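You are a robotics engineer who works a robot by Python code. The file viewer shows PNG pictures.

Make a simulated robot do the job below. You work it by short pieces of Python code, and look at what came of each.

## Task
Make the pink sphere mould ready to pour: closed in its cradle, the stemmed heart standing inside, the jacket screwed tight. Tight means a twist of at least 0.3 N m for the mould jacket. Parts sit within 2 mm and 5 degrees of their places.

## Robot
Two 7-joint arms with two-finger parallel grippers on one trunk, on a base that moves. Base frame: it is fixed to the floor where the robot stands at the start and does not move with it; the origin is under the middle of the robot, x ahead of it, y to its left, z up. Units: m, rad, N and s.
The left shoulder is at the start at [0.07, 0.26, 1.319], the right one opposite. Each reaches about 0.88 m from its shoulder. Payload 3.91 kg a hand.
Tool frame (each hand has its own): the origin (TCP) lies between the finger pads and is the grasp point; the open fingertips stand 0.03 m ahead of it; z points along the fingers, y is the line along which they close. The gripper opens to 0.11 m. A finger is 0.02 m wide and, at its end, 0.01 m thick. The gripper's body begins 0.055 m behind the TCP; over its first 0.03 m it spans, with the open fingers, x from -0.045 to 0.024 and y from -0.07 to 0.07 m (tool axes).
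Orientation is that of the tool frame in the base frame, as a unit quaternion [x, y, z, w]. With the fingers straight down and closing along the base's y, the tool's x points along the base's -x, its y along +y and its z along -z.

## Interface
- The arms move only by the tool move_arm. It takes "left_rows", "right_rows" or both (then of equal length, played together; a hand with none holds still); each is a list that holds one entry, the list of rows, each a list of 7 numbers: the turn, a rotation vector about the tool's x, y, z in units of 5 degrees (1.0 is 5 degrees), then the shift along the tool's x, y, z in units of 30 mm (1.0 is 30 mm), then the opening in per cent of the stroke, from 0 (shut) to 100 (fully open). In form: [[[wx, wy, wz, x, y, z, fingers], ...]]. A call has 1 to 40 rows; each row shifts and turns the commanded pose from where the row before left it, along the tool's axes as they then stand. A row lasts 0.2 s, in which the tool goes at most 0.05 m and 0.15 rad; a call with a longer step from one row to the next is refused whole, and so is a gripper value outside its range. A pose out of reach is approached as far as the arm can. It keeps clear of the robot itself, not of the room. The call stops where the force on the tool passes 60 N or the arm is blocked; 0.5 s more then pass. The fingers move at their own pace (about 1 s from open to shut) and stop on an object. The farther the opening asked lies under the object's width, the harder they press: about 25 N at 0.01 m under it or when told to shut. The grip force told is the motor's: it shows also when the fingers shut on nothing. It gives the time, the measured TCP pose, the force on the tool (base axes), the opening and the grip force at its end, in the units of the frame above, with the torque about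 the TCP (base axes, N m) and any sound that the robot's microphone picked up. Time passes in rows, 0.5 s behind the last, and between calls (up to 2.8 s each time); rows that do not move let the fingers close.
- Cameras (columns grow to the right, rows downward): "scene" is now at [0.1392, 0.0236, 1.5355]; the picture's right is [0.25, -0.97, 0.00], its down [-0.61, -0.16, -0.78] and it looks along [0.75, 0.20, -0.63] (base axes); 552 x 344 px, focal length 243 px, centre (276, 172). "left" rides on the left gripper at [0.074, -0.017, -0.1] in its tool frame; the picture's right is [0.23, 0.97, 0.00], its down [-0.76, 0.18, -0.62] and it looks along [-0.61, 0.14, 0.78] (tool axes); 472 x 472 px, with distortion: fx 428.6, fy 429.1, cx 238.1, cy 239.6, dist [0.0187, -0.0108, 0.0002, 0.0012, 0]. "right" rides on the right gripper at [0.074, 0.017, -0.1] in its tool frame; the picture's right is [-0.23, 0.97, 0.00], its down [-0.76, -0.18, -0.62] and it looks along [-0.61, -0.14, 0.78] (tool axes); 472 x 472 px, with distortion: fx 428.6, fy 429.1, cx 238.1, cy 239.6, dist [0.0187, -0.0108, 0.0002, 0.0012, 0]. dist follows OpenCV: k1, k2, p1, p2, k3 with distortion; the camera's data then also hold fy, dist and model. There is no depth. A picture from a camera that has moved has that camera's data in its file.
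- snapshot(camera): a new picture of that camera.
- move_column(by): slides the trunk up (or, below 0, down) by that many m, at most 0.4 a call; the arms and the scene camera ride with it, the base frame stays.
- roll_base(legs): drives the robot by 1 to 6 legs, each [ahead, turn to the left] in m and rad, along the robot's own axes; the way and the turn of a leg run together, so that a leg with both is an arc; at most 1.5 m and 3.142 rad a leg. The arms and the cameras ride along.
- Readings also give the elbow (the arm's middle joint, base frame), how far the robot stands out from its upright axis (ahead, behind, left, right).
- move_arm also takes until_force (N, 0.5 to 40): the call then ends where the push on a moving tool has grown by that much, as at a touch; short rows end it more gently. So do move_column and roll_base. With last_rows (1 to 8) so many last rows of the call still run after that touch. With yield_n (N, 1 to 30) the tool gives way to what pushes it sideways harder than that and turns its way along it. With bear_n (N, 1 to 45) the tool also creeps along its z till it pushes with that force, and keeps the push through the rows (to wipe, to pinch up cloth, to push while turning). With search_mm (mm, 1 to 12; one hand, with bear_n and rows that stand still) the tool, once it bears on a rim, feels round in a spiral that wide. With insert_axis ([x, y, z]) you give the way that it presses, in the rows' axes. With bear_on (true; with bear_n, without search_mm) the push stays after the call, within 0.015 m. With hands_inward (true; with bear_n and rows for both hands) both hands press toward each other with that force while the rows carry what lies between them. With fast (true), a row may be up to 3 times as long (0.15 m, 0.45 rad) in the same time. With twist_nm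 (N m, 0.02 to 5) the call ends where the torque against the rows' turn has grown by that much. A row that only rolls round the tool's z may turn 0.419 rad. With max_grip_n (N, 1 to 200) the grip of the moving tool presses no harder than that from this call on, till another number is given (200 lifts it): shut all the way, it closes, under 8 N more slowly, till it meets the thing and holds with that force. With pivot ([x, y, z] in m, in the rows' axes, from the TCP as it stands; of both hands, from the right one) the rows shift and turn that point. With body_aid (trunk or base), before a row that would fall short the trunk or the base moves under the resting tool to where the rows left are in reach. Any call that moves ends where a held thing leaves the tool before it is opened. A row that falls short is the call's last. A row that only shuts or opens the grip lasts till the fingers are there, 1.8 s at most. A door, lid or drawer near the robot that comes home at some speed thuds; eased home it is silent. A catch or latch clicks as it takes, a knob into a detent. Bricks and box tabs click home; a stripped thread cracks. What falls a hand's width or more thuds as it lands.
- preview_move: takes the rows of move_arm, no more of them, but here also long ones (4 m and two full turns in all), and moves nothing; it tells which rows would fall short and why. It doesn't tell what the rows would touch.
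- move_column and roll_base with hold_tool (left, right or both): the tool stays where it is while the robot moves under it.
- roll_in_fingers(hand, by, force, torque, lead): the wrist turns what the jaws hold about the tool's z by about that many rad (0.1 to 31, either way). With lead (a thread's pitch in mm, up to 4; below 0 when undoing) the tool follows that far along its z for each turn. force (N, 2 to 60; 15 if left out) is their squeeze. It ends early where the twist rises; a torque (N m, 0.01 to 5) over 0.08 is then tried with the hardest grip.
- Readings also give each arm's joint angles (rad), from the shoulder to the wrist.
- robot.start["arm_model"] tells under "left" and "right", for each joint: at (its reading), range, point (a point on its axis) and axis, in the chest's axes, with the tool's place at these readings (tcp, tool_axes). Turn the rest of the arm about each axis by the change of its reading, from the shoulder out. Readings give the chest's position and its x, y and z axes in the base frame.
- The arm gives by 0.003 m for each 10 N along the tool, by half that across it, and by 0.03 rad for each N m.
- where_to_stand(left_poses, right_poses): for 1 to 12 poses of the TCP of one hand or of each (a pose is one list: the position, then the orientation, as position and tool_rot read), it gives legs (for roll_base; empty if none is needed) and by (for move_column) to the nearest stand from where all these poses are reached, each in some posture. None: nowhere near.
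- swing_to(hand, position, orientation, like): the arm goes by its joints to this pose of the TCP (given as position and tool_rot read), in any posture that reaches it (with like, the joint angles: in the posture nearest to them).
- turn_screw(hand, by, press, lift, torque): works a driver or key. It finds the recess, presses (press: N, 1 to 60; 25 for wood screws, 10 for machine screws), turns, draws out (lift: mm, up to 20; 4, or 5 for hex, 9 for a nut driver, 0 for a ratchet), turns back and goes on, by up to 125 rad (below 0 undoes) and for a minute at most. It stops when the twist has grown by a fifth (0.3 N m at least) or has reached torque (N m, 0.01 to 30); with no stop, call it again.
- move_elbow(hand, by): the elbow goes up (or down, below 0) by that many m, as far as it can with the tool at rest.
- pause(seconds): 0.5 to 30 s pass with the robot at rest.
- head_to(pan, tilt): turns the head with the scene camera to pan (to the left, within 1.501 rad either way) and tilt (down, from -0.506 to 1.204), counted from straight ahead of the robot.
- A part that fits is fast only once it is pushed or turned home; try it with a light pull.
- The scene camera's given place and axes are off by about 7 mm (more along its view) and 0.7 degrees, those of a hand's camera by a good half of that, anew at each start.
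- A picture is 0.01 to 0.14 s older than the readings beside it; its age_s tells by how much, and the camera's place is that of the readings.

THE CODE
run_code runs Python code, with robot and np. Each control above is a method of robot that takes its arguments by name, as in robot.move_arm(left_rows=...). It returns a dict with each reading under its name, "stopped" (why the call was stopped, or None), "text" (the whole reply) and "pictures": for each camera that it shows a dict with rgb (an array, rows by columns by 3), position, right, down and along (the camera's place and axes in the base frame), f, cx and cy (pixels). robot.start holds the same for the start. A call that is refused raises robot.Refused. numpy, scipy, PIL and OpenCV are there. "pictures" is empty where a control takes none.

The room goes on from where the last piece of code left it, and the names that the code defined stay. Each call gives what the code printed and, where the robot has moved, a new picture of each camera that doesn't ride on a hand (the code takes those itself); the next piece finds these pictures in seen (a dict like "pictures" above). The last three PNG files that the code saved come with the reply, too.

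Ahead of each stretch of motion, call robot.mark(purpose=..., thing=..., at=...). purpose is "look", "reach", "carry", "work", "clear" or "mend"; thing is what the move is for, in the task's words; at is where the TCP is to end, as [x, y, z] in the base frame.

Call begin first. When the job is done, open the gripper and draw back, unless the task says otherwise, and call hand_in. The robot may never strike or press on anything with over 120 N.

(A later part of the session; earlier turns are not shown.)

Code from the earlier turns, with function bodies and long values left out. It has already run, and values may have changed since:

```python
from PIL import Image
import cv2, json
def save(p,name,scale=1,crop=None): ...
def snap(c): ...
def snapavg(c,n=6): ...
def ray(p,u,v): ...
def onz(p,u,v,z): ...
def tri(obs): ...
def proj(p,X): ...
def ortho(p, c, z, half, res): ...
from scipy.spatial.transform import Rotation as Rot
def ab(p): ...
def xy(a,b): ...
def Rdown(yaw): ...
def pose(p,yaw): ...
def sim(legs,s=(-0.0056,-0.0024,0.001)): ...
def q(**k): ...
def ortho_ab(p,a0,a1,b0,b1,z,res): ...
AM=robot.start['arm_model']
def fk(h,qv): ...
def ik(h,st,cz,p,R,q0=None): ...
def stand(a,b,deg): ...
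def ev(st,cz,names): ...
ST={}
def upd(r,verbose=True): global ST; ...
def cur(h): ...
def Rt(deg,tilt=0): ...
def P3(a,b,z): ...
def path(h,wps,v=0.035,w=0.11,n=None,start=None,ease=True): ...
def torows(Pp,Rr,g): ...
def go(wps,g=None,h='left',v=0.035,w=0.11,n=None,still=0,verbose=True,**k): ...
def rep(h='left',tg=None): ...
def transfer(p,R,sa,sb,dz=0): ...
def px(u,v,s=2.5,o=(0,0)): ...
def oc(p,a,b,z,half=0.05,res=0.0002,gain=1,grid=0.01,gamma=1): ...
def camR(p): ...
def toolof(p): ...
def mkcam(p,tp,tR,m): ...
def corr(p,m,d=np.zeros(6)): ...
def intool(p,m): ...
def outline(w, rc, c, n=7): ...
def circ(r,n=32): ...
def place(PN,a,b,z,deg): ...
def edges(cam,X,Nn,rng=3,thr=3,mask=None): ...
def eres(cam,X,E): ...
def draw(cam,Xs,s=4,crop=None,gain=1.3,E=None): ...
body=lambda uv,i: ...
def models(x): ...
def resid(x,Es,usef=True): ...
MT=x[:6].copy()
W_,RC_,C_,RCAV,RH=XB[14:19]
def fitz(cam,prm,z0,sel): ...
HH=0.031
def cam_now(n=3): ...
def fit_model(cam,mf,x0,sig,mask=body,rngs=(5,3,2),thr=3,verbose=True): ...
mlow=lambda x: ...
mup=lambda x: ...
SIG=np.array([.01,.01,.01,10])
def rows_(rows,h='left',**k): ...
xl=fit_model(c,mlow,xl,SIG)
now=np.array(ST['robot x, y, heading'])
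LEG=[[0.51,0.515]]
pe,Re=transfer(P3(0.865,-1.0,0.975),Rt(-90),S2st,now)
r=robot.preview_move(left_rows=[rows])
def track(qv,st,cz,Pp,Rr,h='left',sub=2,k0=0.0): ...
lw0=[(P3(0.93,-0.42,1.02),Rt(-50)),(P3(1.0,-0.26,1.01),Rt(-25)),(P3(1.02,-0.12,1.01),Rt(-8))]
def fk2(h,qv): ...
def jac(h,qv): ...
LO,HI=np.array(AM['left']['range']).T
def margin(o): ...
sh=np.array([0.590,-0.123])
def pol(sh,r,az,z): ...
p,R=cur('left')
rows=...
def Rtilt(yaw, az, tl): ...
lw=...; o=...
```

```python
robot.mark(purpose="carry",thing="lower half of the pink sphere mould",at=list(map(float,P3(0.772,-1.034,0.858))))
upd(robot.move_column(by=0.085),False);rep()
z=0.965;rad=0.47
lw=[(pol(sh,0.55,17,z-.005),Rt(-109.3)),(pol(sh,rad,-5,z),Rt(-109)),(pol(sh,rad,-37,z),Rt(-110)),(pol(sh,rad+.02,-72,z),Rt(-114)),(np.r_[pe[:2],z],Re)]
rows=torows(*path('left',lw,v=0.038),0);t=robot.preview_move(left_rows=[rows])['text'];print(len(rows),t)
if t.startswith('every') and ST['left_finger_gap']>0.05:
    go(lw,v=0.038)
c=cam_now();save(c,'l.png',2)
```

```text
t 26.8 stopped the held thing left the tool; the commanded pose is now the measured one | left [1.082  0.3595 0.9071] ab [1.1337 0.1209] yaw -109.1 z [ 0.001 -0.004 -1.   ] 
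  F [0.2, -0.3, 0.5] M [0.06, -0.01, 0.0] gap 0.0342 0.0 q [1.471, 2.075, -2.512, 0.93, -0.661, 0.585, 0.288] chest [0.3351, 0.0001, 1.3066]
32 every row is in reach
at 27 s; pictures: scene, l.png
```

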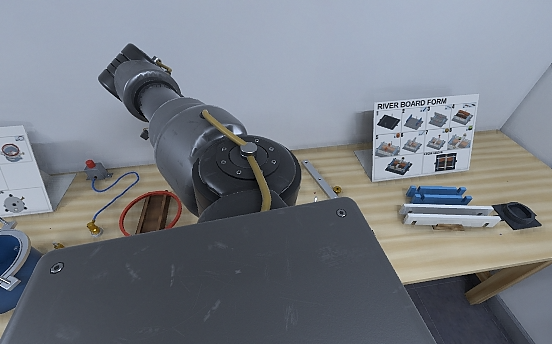

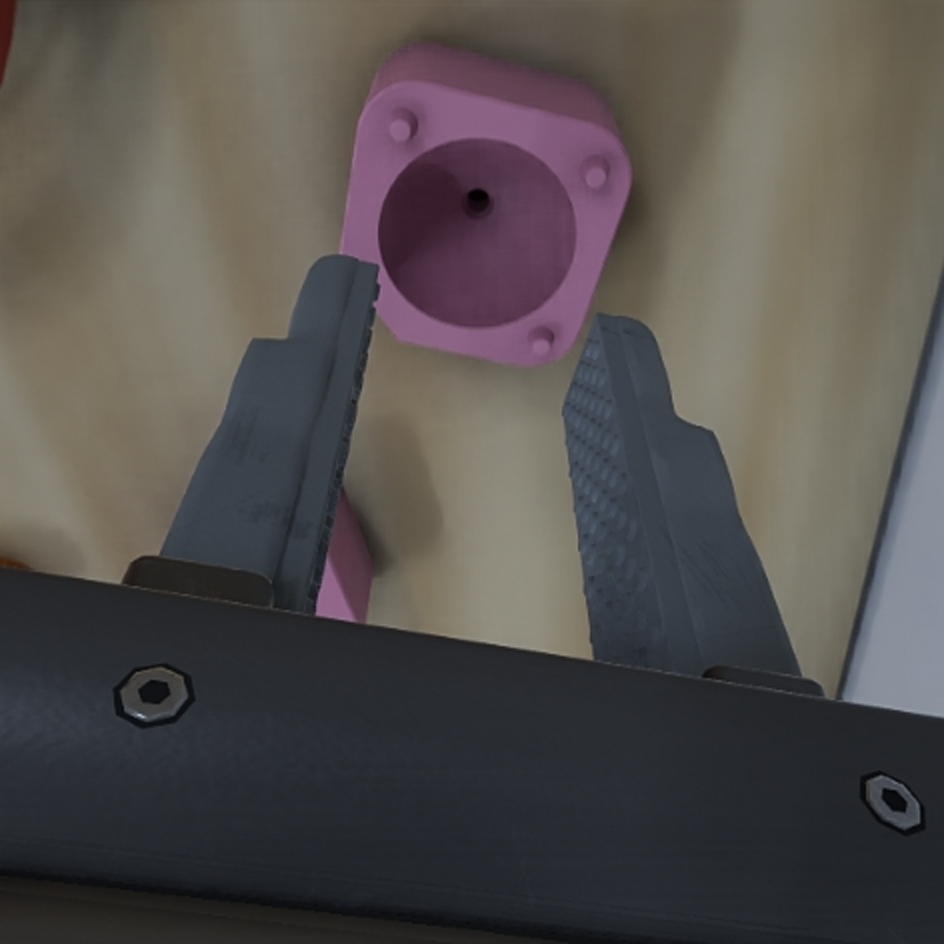

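```python
print(ST['text'])
xl2=fit_model(c,mlow,xl,SIG,rngs=(8,5,3,2))
Image.fromarray(draw(c,[m_[0] for m_ in mlow(xl2)]+[place(outline(W_,RC_,C_),xl2[0],xl2[1],xl2[2]-HH,xl2[3])[0]],6,(150,0,340,210))).save('l.png')
```

```text
clock: 26.8
left_position: [1.082, 0.3595, 0.9071]
left_tool_rot: [0.748, 0.664, -0.001, 0.002]
left_ft_force: [0.2, -0.3, 0.5]
left_moment: [0.06, -0.01, 0.0]
left_finger_gap: 0.0342
left_finger_force: 0.0
left_joint angles: [1.471, 2.075, -2.512, 0.93, -0.661, 0.585, 0.288]
left_elbow: [0.8836, 0.2625, 1.2971]
right_position: [0.1958, -0.4939, 1.102]
right_tool_rot: [-0.084, 0.962, 0.022, 0.259]
right_ft_force: [0.1, -0.2, -0.3]
right_moment: [0.01, 0.04, 0.0]
right_finger_gap: 0.11
right_finger_force: 0.1
right_joint angles: [1.833, 1.103, -1.819, 2.192, -0.988, 0.264, 1.274]
right_elbow: [-0.1538, -0.415, 1.348]
trunk travel left (down, up): [-0.815, 0.125]
robot x, y, heading: [0.3337, -0.0, -1.287]
stands out: [0.506, 0.284, 0.88, 0.656]
chest position: [0.3351, 0.0001, 1.3066]
chest axes: [[0.2799, -0.96, -0.0008], [0.96, 0.2799, -0.0006], [0.0008, -0.0006, 1.0]]
head pan, tilt: [1.351, 0.799]
stopped: the held thing left the tool; the commanded pose is now the measured one
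fit [  1.1351   0.1239   0.8287 -19.3607] n 40 med 0.15639819612491937
at 27 s; pictures: l.png
```

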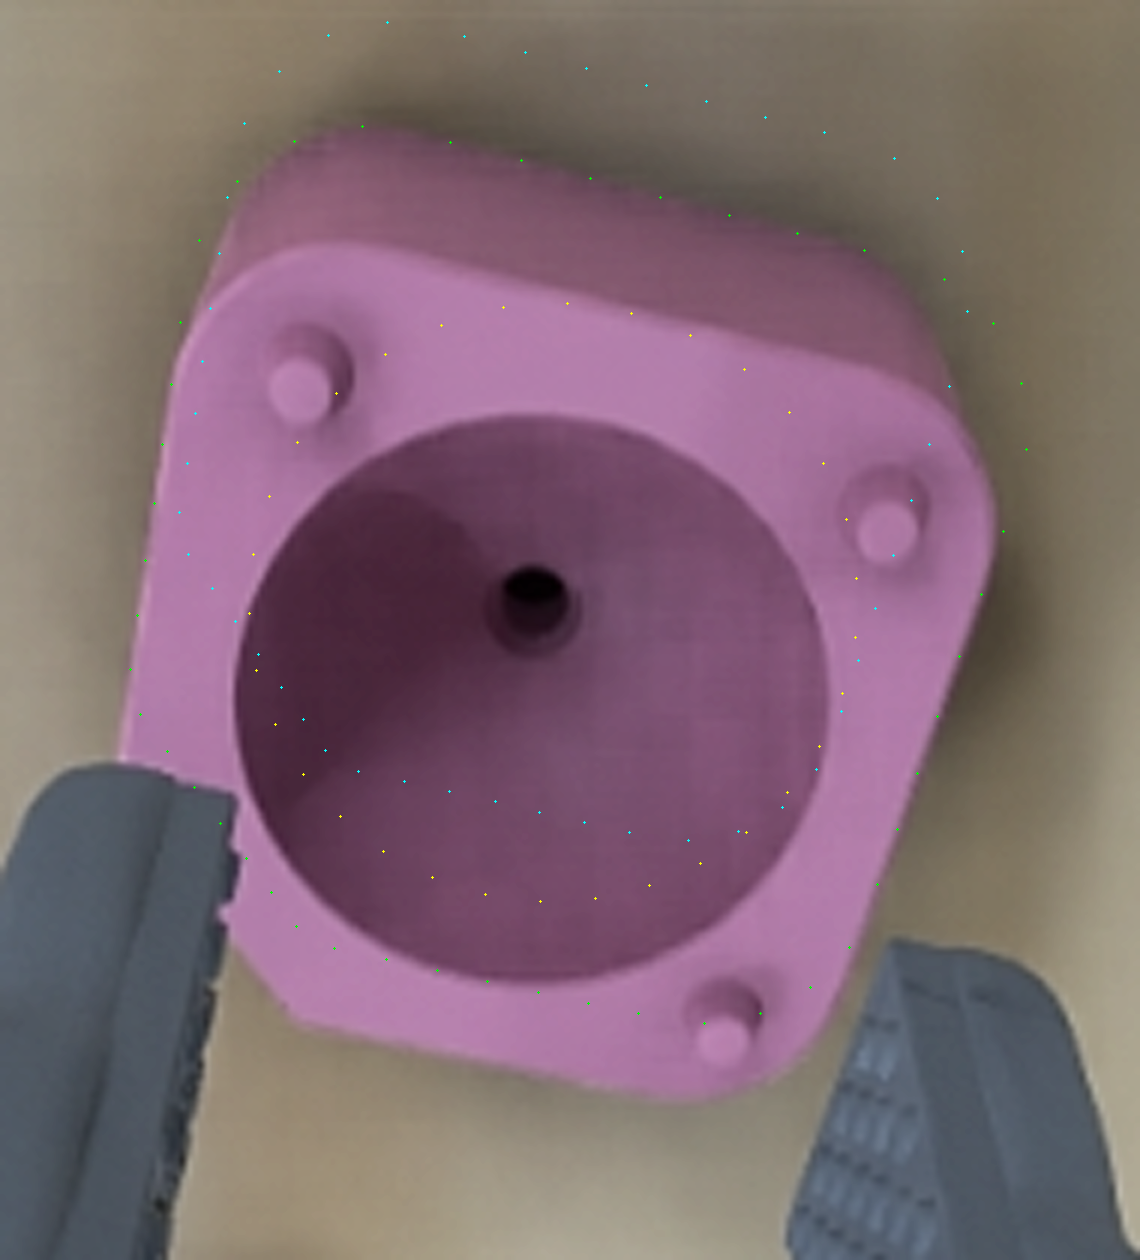

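```python
Y=onz(c,*px(532,705,6,(150,0)),0.8287)
xl2=fit_model(c,mlow,[*ab(Y),0.8287,-19.3],SIG,rngs=(5,3,2))
Image.fromarray(draw(c,[m_[0] for m_ in mlow(xl2)]+[place(outline(W_,RC_,C_),xl2[0],xl2[1],xl2[2]-HH,xl2[3])[0]],6,(150,0,340,210))).save('l.png')
ct=intool(c,MT)
for sy,sx,u,v in [(-1,1,377,265),(1,1,597,313),(1,-1,562,410)]:
    print(proj(ct,[sx*0.0094,sy*0.0171,0.0298]),px(u,v,2))
save(c,'f.png',6,(110,110,380,340))
```

```text
fit [  1.1329   0.1176   0.8292 -19.0524] n 81 med 0.2588466992980186
[192.0127 132.6746] (188.25, 132.25)
[296.707  155.6258] (298.25, 156.25)
[279.8691 202.8741] (280.75, 204.75)
at 27 s; pictures: l.png, f.png
```

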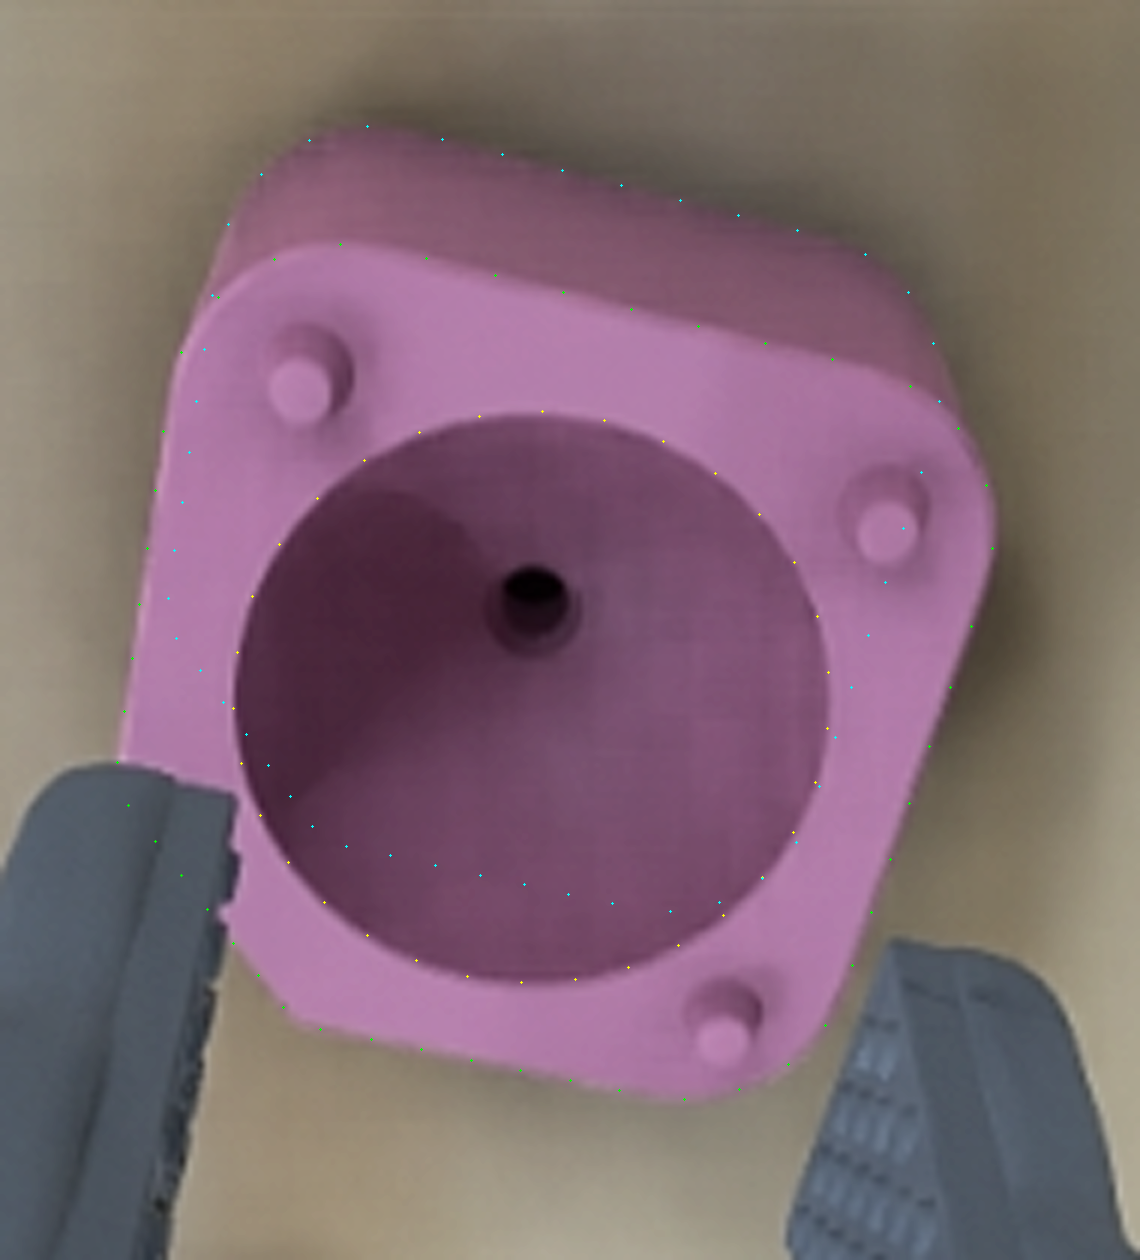

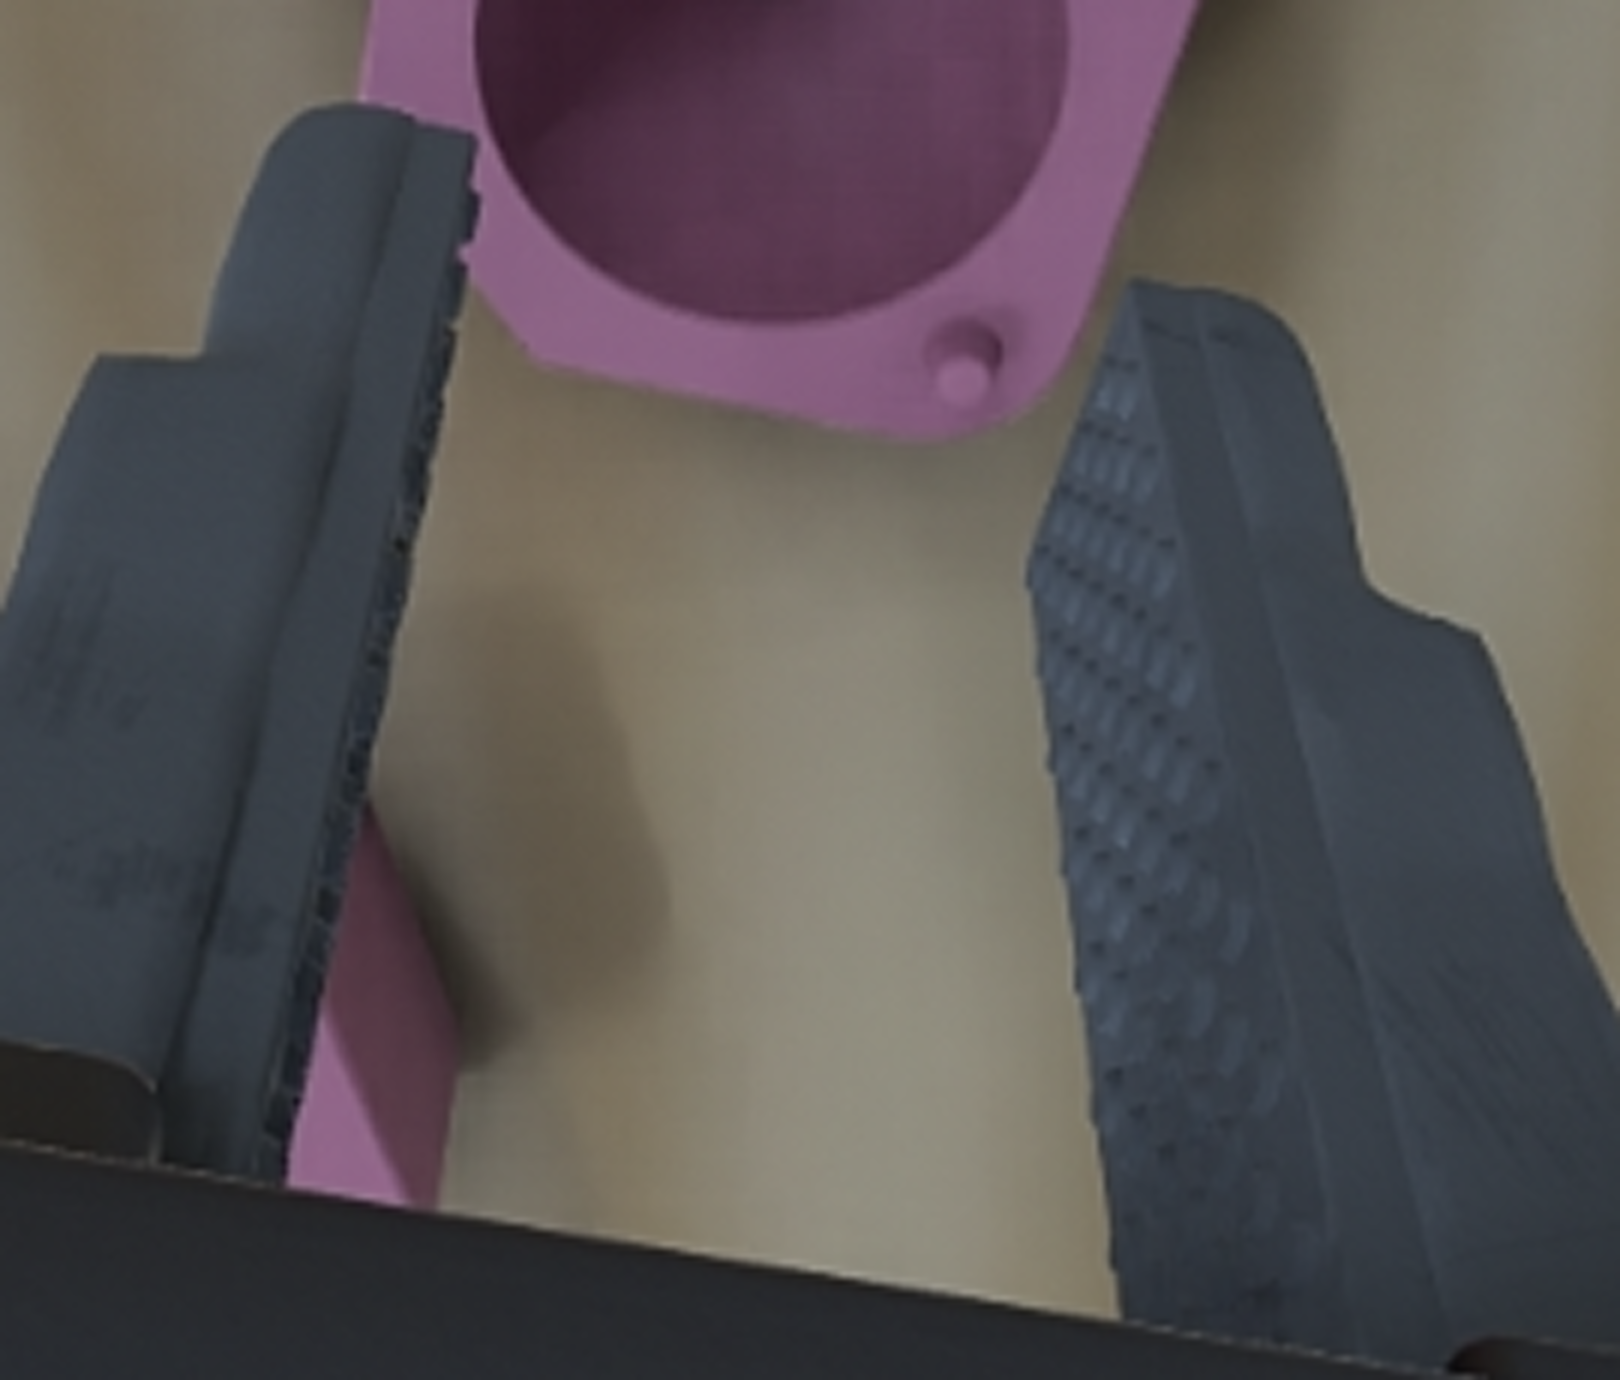

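```python
xl=xl2;Rg=Rt(xl[3]-90);pg=P3(xl[0],xl[1],xl[2]+0.015)
robot.mark(purpose="mend",thing="lower half of the pink sphere mould",at=list(map(float,pg)))
p,R=cur('left')
go([(np.r_[pg[:2],p[2]],Rg)],g=70,n=2,still=1,max_grip_n=200)
if ST['left_finger_gap']>0.072:
    upd(robot.move_column(by=float(pg[2]-cur('left')[0][2])),False);rep()
c=cam_now();xl=fit_model(c,mlow,xl,SIG,rngs=(6,4,3,2))
print('in tool',c['tR'].inv().apply(P3(*xl[:3])-c['tp']))
Image.fromarray(draw(c,[m_[0] for m_ in mlow(xl)],2)).save('l.png')
```

```text
t 27.7 stopped None | left [1.0814 0.359  0.9066] ab [1.133  0.1206] yaw -109.1 z [-0.    -0.003 -1.   ] 
  F [0.4, 0.4, 0.3] M [0.02, 0.0, -0.01] gap 0.0765 0.1 q [1.473, 2.073, -2.512, 0.932, -0.663, 0.581, 0.291] chest [0.334, -0.0004, 1.3073]
  err mm [-0.6  3.  -0.5] deg [-0.16  0.01 -0.05]
  * left joints allow a turn about the tool's z of [3.316, -3.665]
t 29.1 stopped None | left [1.0822 0.3575 0.8456] ab [1.1335 0.119 ] yaw -109.1 z [-0.001 -0.001 -1.   ] 
  F [-0.5, 0.3, 0.1] M [-0.01, 0.03, -0.03] gap 0.0765 0.1 q [1.45, 2.073, -2.496, 0.942, -0.658, 0.585, 0.3] chest [0.334, 0.0008, 1.2415]
fit [  1.1327   0.1166   0.828  -19.3694] n 83 med 0.4732073616209414
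in tool [-0.0024  0.      0.0176]
at 29 s; pictures: scene, l.png
```

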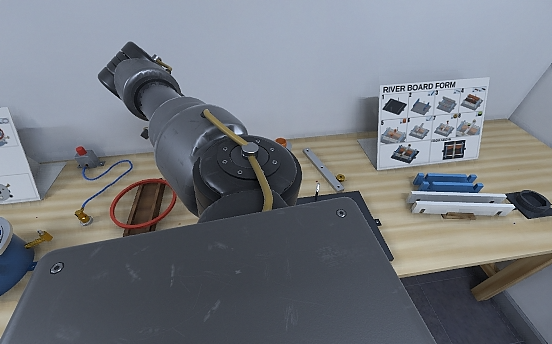

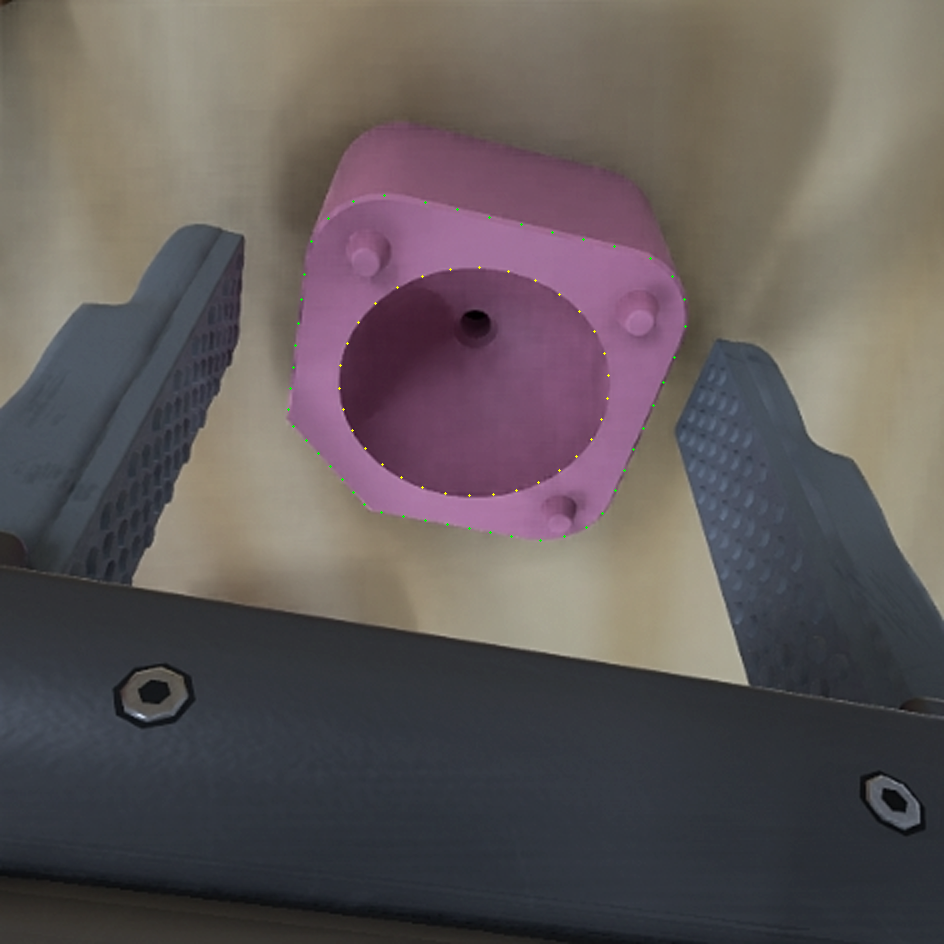

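```python
def held(PN,x,dz=0):
    # x: pos(3) of the top centre in tool, tilt rx, ry (deg), yaw (deg): part frame = tool-down frame turned by yaw
    P,N=PN;R=Rot.from_rotvec(np.radians([x[3],x[4],0]))*Rot.from_quat([0,1,0,0])*Rot.from_euler('z',x[5],degrees=True)
    return R.apply(np.c_[P,np.full(len(P),dz)])+x[:3],R.apply(np.c_[N,np.zeros(len(P))])
hlow=lambda x:[held(outline(W_,RC_,C_),x),held(circ(RCAV),x)]
SIG6=np.array([.01,.01,.01,5,5,10])
rows_([[0,0,0,-0.0015/.03,0,0.005/.03,66],[0,0,0,0,0,0,0]])
c=cam_now();h0=fit_model(intool(c,MT),hlow,[-0.0005,0,0.0126,0,0,90],SIG6,rngs=(8,5,3,2));ca=c
rows_([[0,0,0,0,0,-0.003/.03,0]]*5+[[0,0,0,0,0,0,0]]*2)
c=cam_now();h1=fit_model(intool(c,MT),hlow,h0,SIG6,rngs=(8,5,3,2))
Image.fromarray(np.hstack([draw(intool(cc,MT),[m_[0] for m_ in hlow(hh)],2,(40,0,440,330)) for cc,hh in ((ca,h0),(c,h1))])).save('l.png')
```

```text
t 30.5 stopped None | left [1.0824 0.3578 0.8423] ab [1.1338 0.1192] yaw -109.1 z [-0.001 -0.001 -1.   ] 
  F [0.9, 2.7, 4.5] M [-0.07, 0.05, -0.01] gap 0.0558 24.9 q [1.466, 2.07, -2.512, 0.937, -0.658, 0.583, 0.302] chest [0.334, -0.0006, 1.2429]
  * left joints allow a turn about the tool's z of [3.316, -3.665]
fit [-0.001   0.0001  0.0138 -0.3879 -0.1548 91.2374] n 84 med 0.3973424536899575
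t 32.0 stopped None | left [1.0829 0.3571 0.8562] ab [1.1341 0.1184] yaw -109.1 z [-0.001 -0.001 -1.   ] 
  F [0.6, -0.1, -0.4] M [0.0, 0.0, 0.0] gap 0.0558 24.9 q [1.4, 2.082, -2.443, 0.97, -0.67, 0.583, 0.304] chest [0.3353, -0.0005, 1.2419]
  * left_mean force [-0.1, -0.42, -0.42]
  * right_mean force [0.05, 0.36, 0.38]
  * left joints allow a turn about the tool's z of [3.491, -3.665]
fit [-0.0011  0.0002  0.0139 -0.2243 -0.1782 91.8892] n 82 med 0.34970212526109856
at 32 s; pictures: scene, l.png
```

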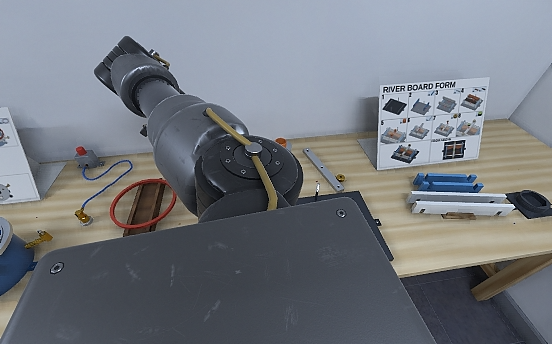

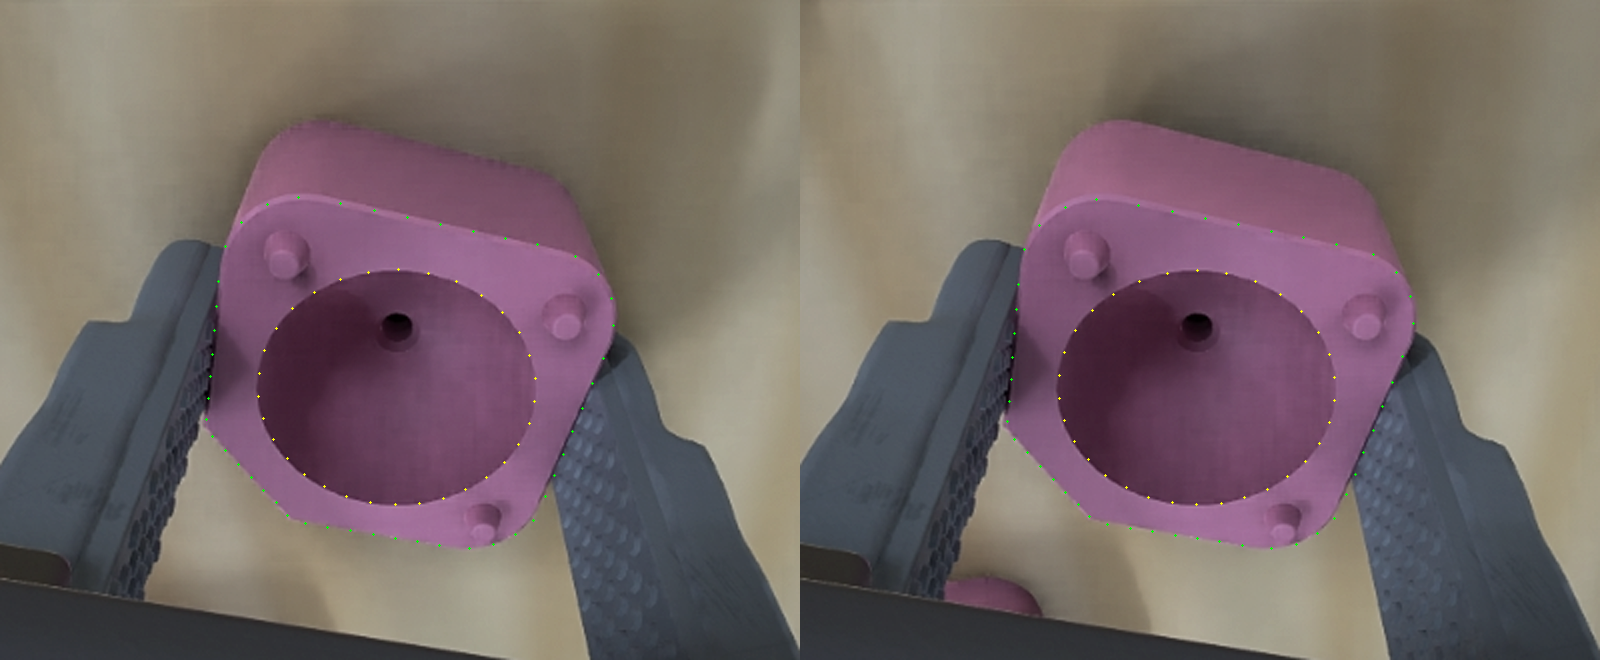

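```python
robot.mark(purpose="carry",thing="lower half of the pink sphere mould",at=list(map(float,P3(0.772,-1.034,0.852))))
upd(robot.move_column(by=0.09),False);rep()
c=cam_now();h2=fit_model(intool(c,MT),hlow,h1,SIG6,rngs=(8,5,3,2))
z=0.96;rad=0.47
lw=[(pol(sh,0.55,17,z-.003),Rt(-109.3)),(pol(sh,rad,-5,z),Rt(-109)),(pol(sh,rad,-37,z),Rt(-110)),(pol(sh,rad+.02,-72,z),Rt(-114)),(np.r_[pe[:2],z],Re)]
rows=torows(*path('left',lw,v=0.035),0);t=robot.preview_move(left_rows=[rows])['text'];print(len(rows),t)
if t.startswith('every') and ST['left_finger_gap']>0.05 and np.linalg.norm(h2[:3]-h1[:3])<0.001:
    go(lw,v=0.035)
    c=cam_now();h2=fit_model(intool(c,MT),hlow,h1,SIG6,rngs=(8,5,3,2))
save(c,'l.png',2)
```

```text
t 33.8 stopped None | left [1.0842 0.3566 0.9463] ab [1.1353 0.1176] yaw -109.1 z [-0.001 -0.001 -1.   ] 
  F [-0.5, 0.6, -1.0] M [-0.02, -0.02, 0.04] gap 0.0558 24.5 q [1.415, 2.086, -2.433, 0.96, -0.698, 0.576, 0.281] chest [0.3349, 0.0003, 1.3313]
fit [-0.0009  0.0001  0.0135  0.55    0.0253 90.9456] n 83 med 0.40814590416974367
35 every row is in reach
t 41.3 stopped None | left [ 0.5579 -0.5423  0.9597] ab [ 0.4297 -0.6486] yaw -119.4 z [ 0.003  0.002 -1.   ] 
  F [-0.5, 0.3, -0.4] M [-0.02, 0.0, -0.03] gap 0.0558 24.8 q [1.52, 0.023, -1.927, 1.127, -1.229, 0.103, 2.122] chest [0.3337, 0.0007, 1.3318]
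  err mm [-2.4  0.4 -0.3] deg [ 0.14 -0.18  0.13]
  * left joints allow a turn about the tool's z of [5.411, -1.047]
fit [-0.0006 -0.      0.0134  0.0874  0.0818 90.0739] n 82 med 0.3809788047920826
at 41 s; pictures: scene, l.png
```

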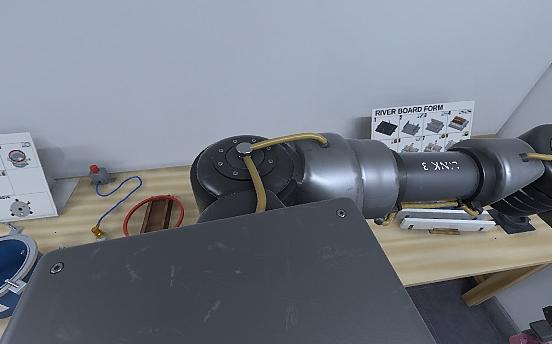

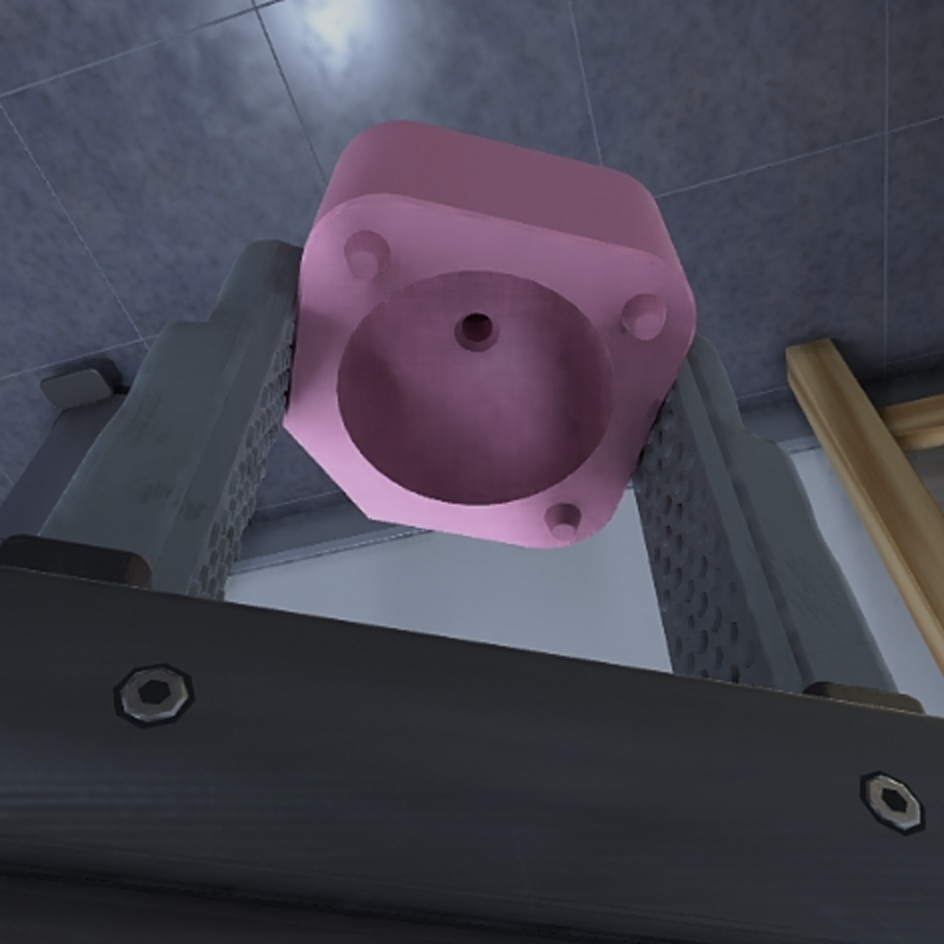

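```python
print(ab(onz(c,*px(75,400,2),0)))
upd(robot.head_to(pan=-0.25,tilt=0.85),False)
S6=snapavg('scene');save(S6,'s.png',3)
R6=snap('right');save(R6,'r.png',1.5)
```

```text
[-0.3141 -1.0846]
at 43 s; pictures: scene, s.png, r.png
```

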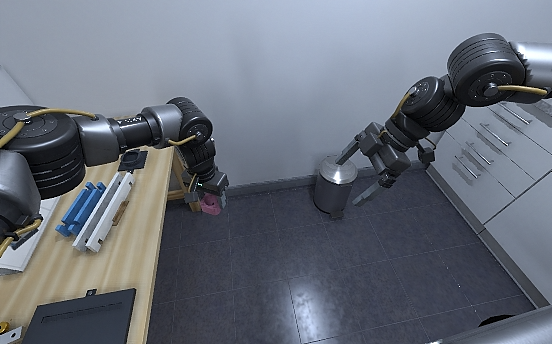

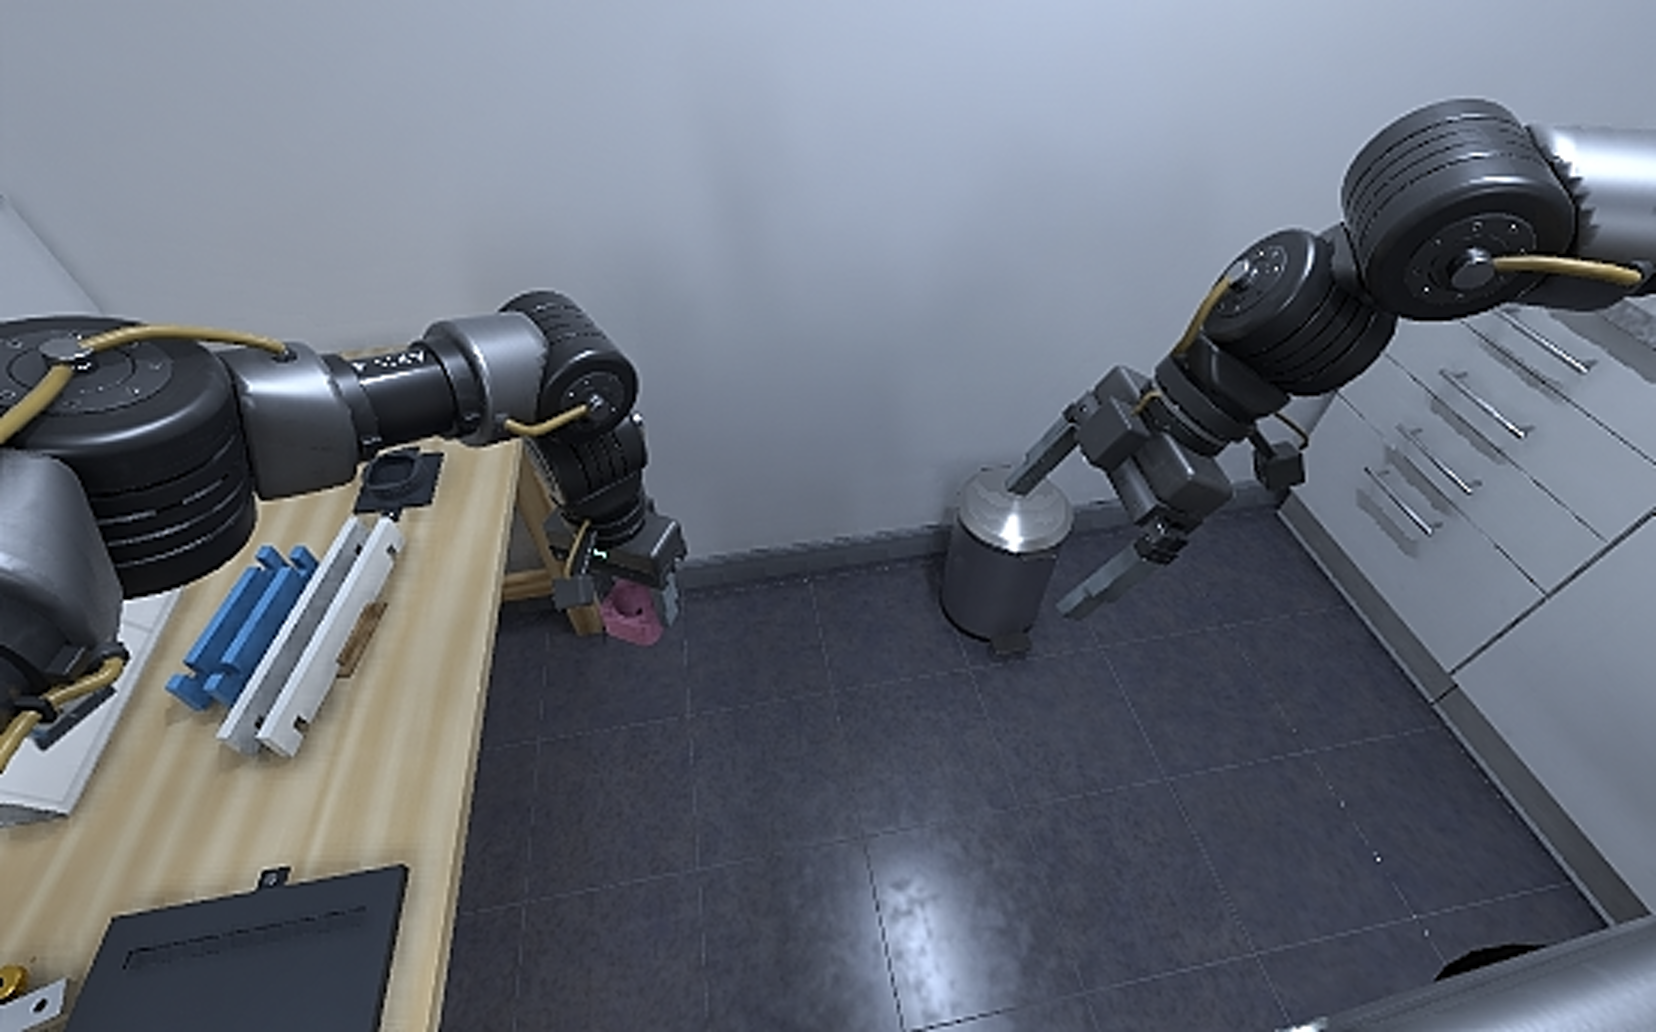

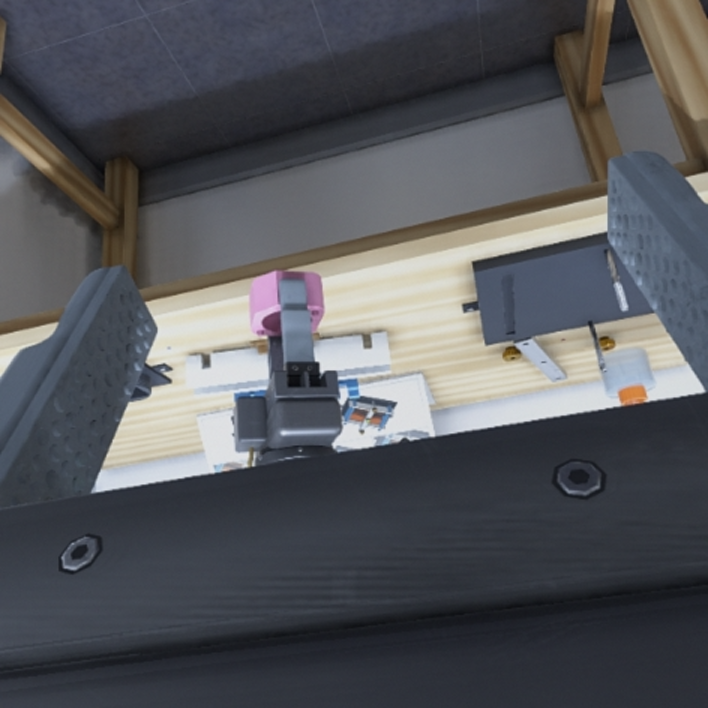

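```python
upd(robot.roll_base(legs=LEG))
c=cam_now();h2=fit_model(intool(c,MT),hlow,h2,SIG6,rngs=(8,5,3,2));C8=c
save(c,'l.png',2.5)
R8=snapavg('right',3);save(R8,'r.png',2)
```

```text
t 47.1 stopped None
left [ 1.048  -0.7977  0.96  ] ab [ 0.8542 -1.0025] yaw(tbl) -90.4 z [ 0.001  0.004 -1.   ] F [-0.7, 0.0, -0.5] M [-0.02, -0.02, 0.02] gap 0.0558 25.0 
   q [1.52, 0.024, -1.927, 1.129, -1.229, 0.103, 2.121]
right [ 0.7069 -0.93    1.1309] ab [ 0.4927 -1.0592] yaw(tbl) 26.9 z [ 0.391  0.313 -0.865] F [-0.5, 0.3, 0.4] M [0.0, 0.02, 0.01] gap 0.11 0.1 
   q [1.848, 1.101, -1.833, 2.194, -0.984, 0.269, 1.279]
base [0.589, -0.4274, -0.783] [ 0.4845 -0.543 ] -57.2 chest [0.5893, -0.4311, 1.3317] [0.634, 0.284, 0.326, 0.657]
fit [-0.0006  0.      0.0135 -0.0217  0.1987 90.2327] n 84 med 0.36707601397459194
at 47 s; pictures: scene, l.png, r.png
```

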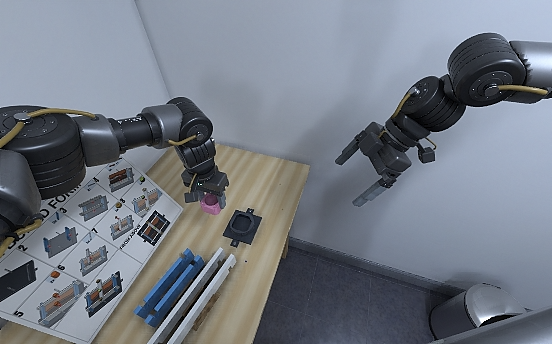

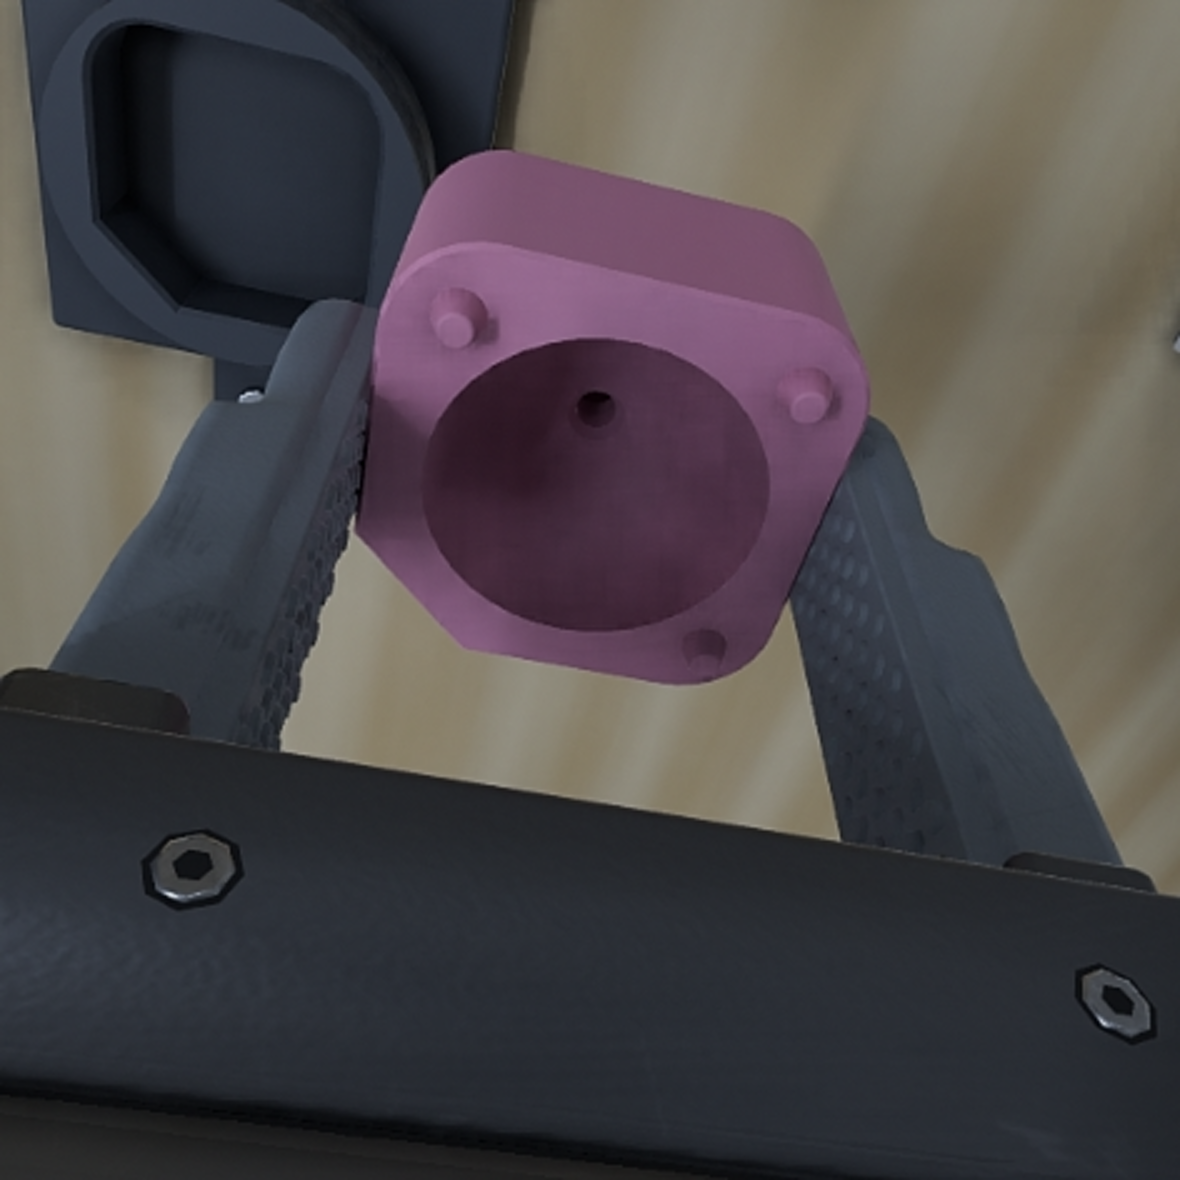

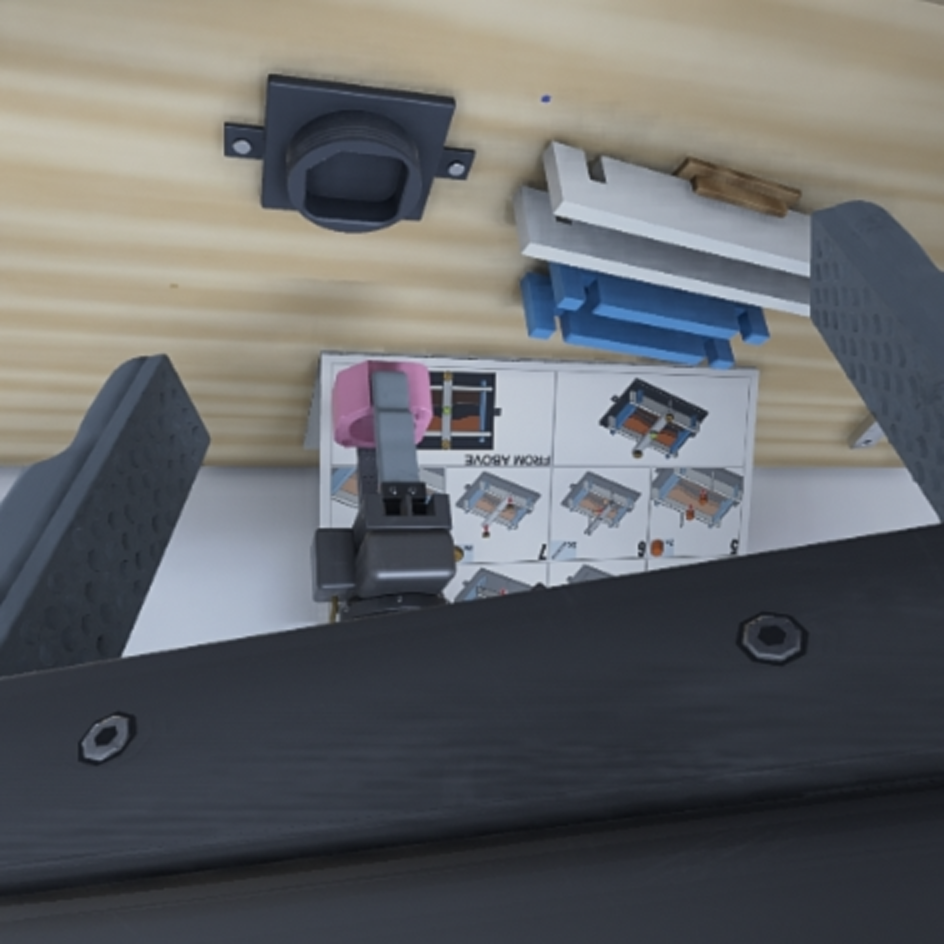

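```python
upd(robot.move_column(by=-0.06),False);rep()
C9=cam_now(5);R9=snapavg('right',3)
for nm,o in {'c1':[(C8,*px(93,218)),(R8,*px(330,155,2))],'c2':[(C8,*px(177,310)),(R8,*px(304,175,2))]}.items():
    X,e=tri(o);print(ab(X),X[2],e)
Image.fromarray(np.hstack([oc(p,0.776,-1.02,0.825,0.06,0.0002,gain=2.2) for p in (C8,C9)])).save('c.png')
Image.fromarray(draw(C9,[],5,(0,0,240,230),2.2)).save('l.png')
Image.fromarray(draw(R9,[],7,(90,30,270,190),2)).save('r.png')
```

```text
t 48.4 stopped None | left [ 1.0481 -0.7979  0.9   ] ab [ 0.8542 -1.0027] yaw -90.4 z [-0.     0.003 -1.   ] 
  F [-0.1, 0.9, -0.1] M [0.02, 0.01, 0.01] gap 0.0558 25.1 q [1.518, 0.023, -1.923, 1.126, -1.23, 0.103, 2.119] chest [0.5896, -0.4314, 1.2725]
[ 0.7523 -1.0362] 0.8278826850800614 [np.float64(0.0018713162071539624), np.float64(0.0018713162071542424)]
[ 0.7693 -1.0507] 0.8294540055621186 [np.float64(9.718594050079783e-05), np.float64(9.718594050079863e-05)]
at 48 s; pictures: scene, c.png, l.png, r.png
```

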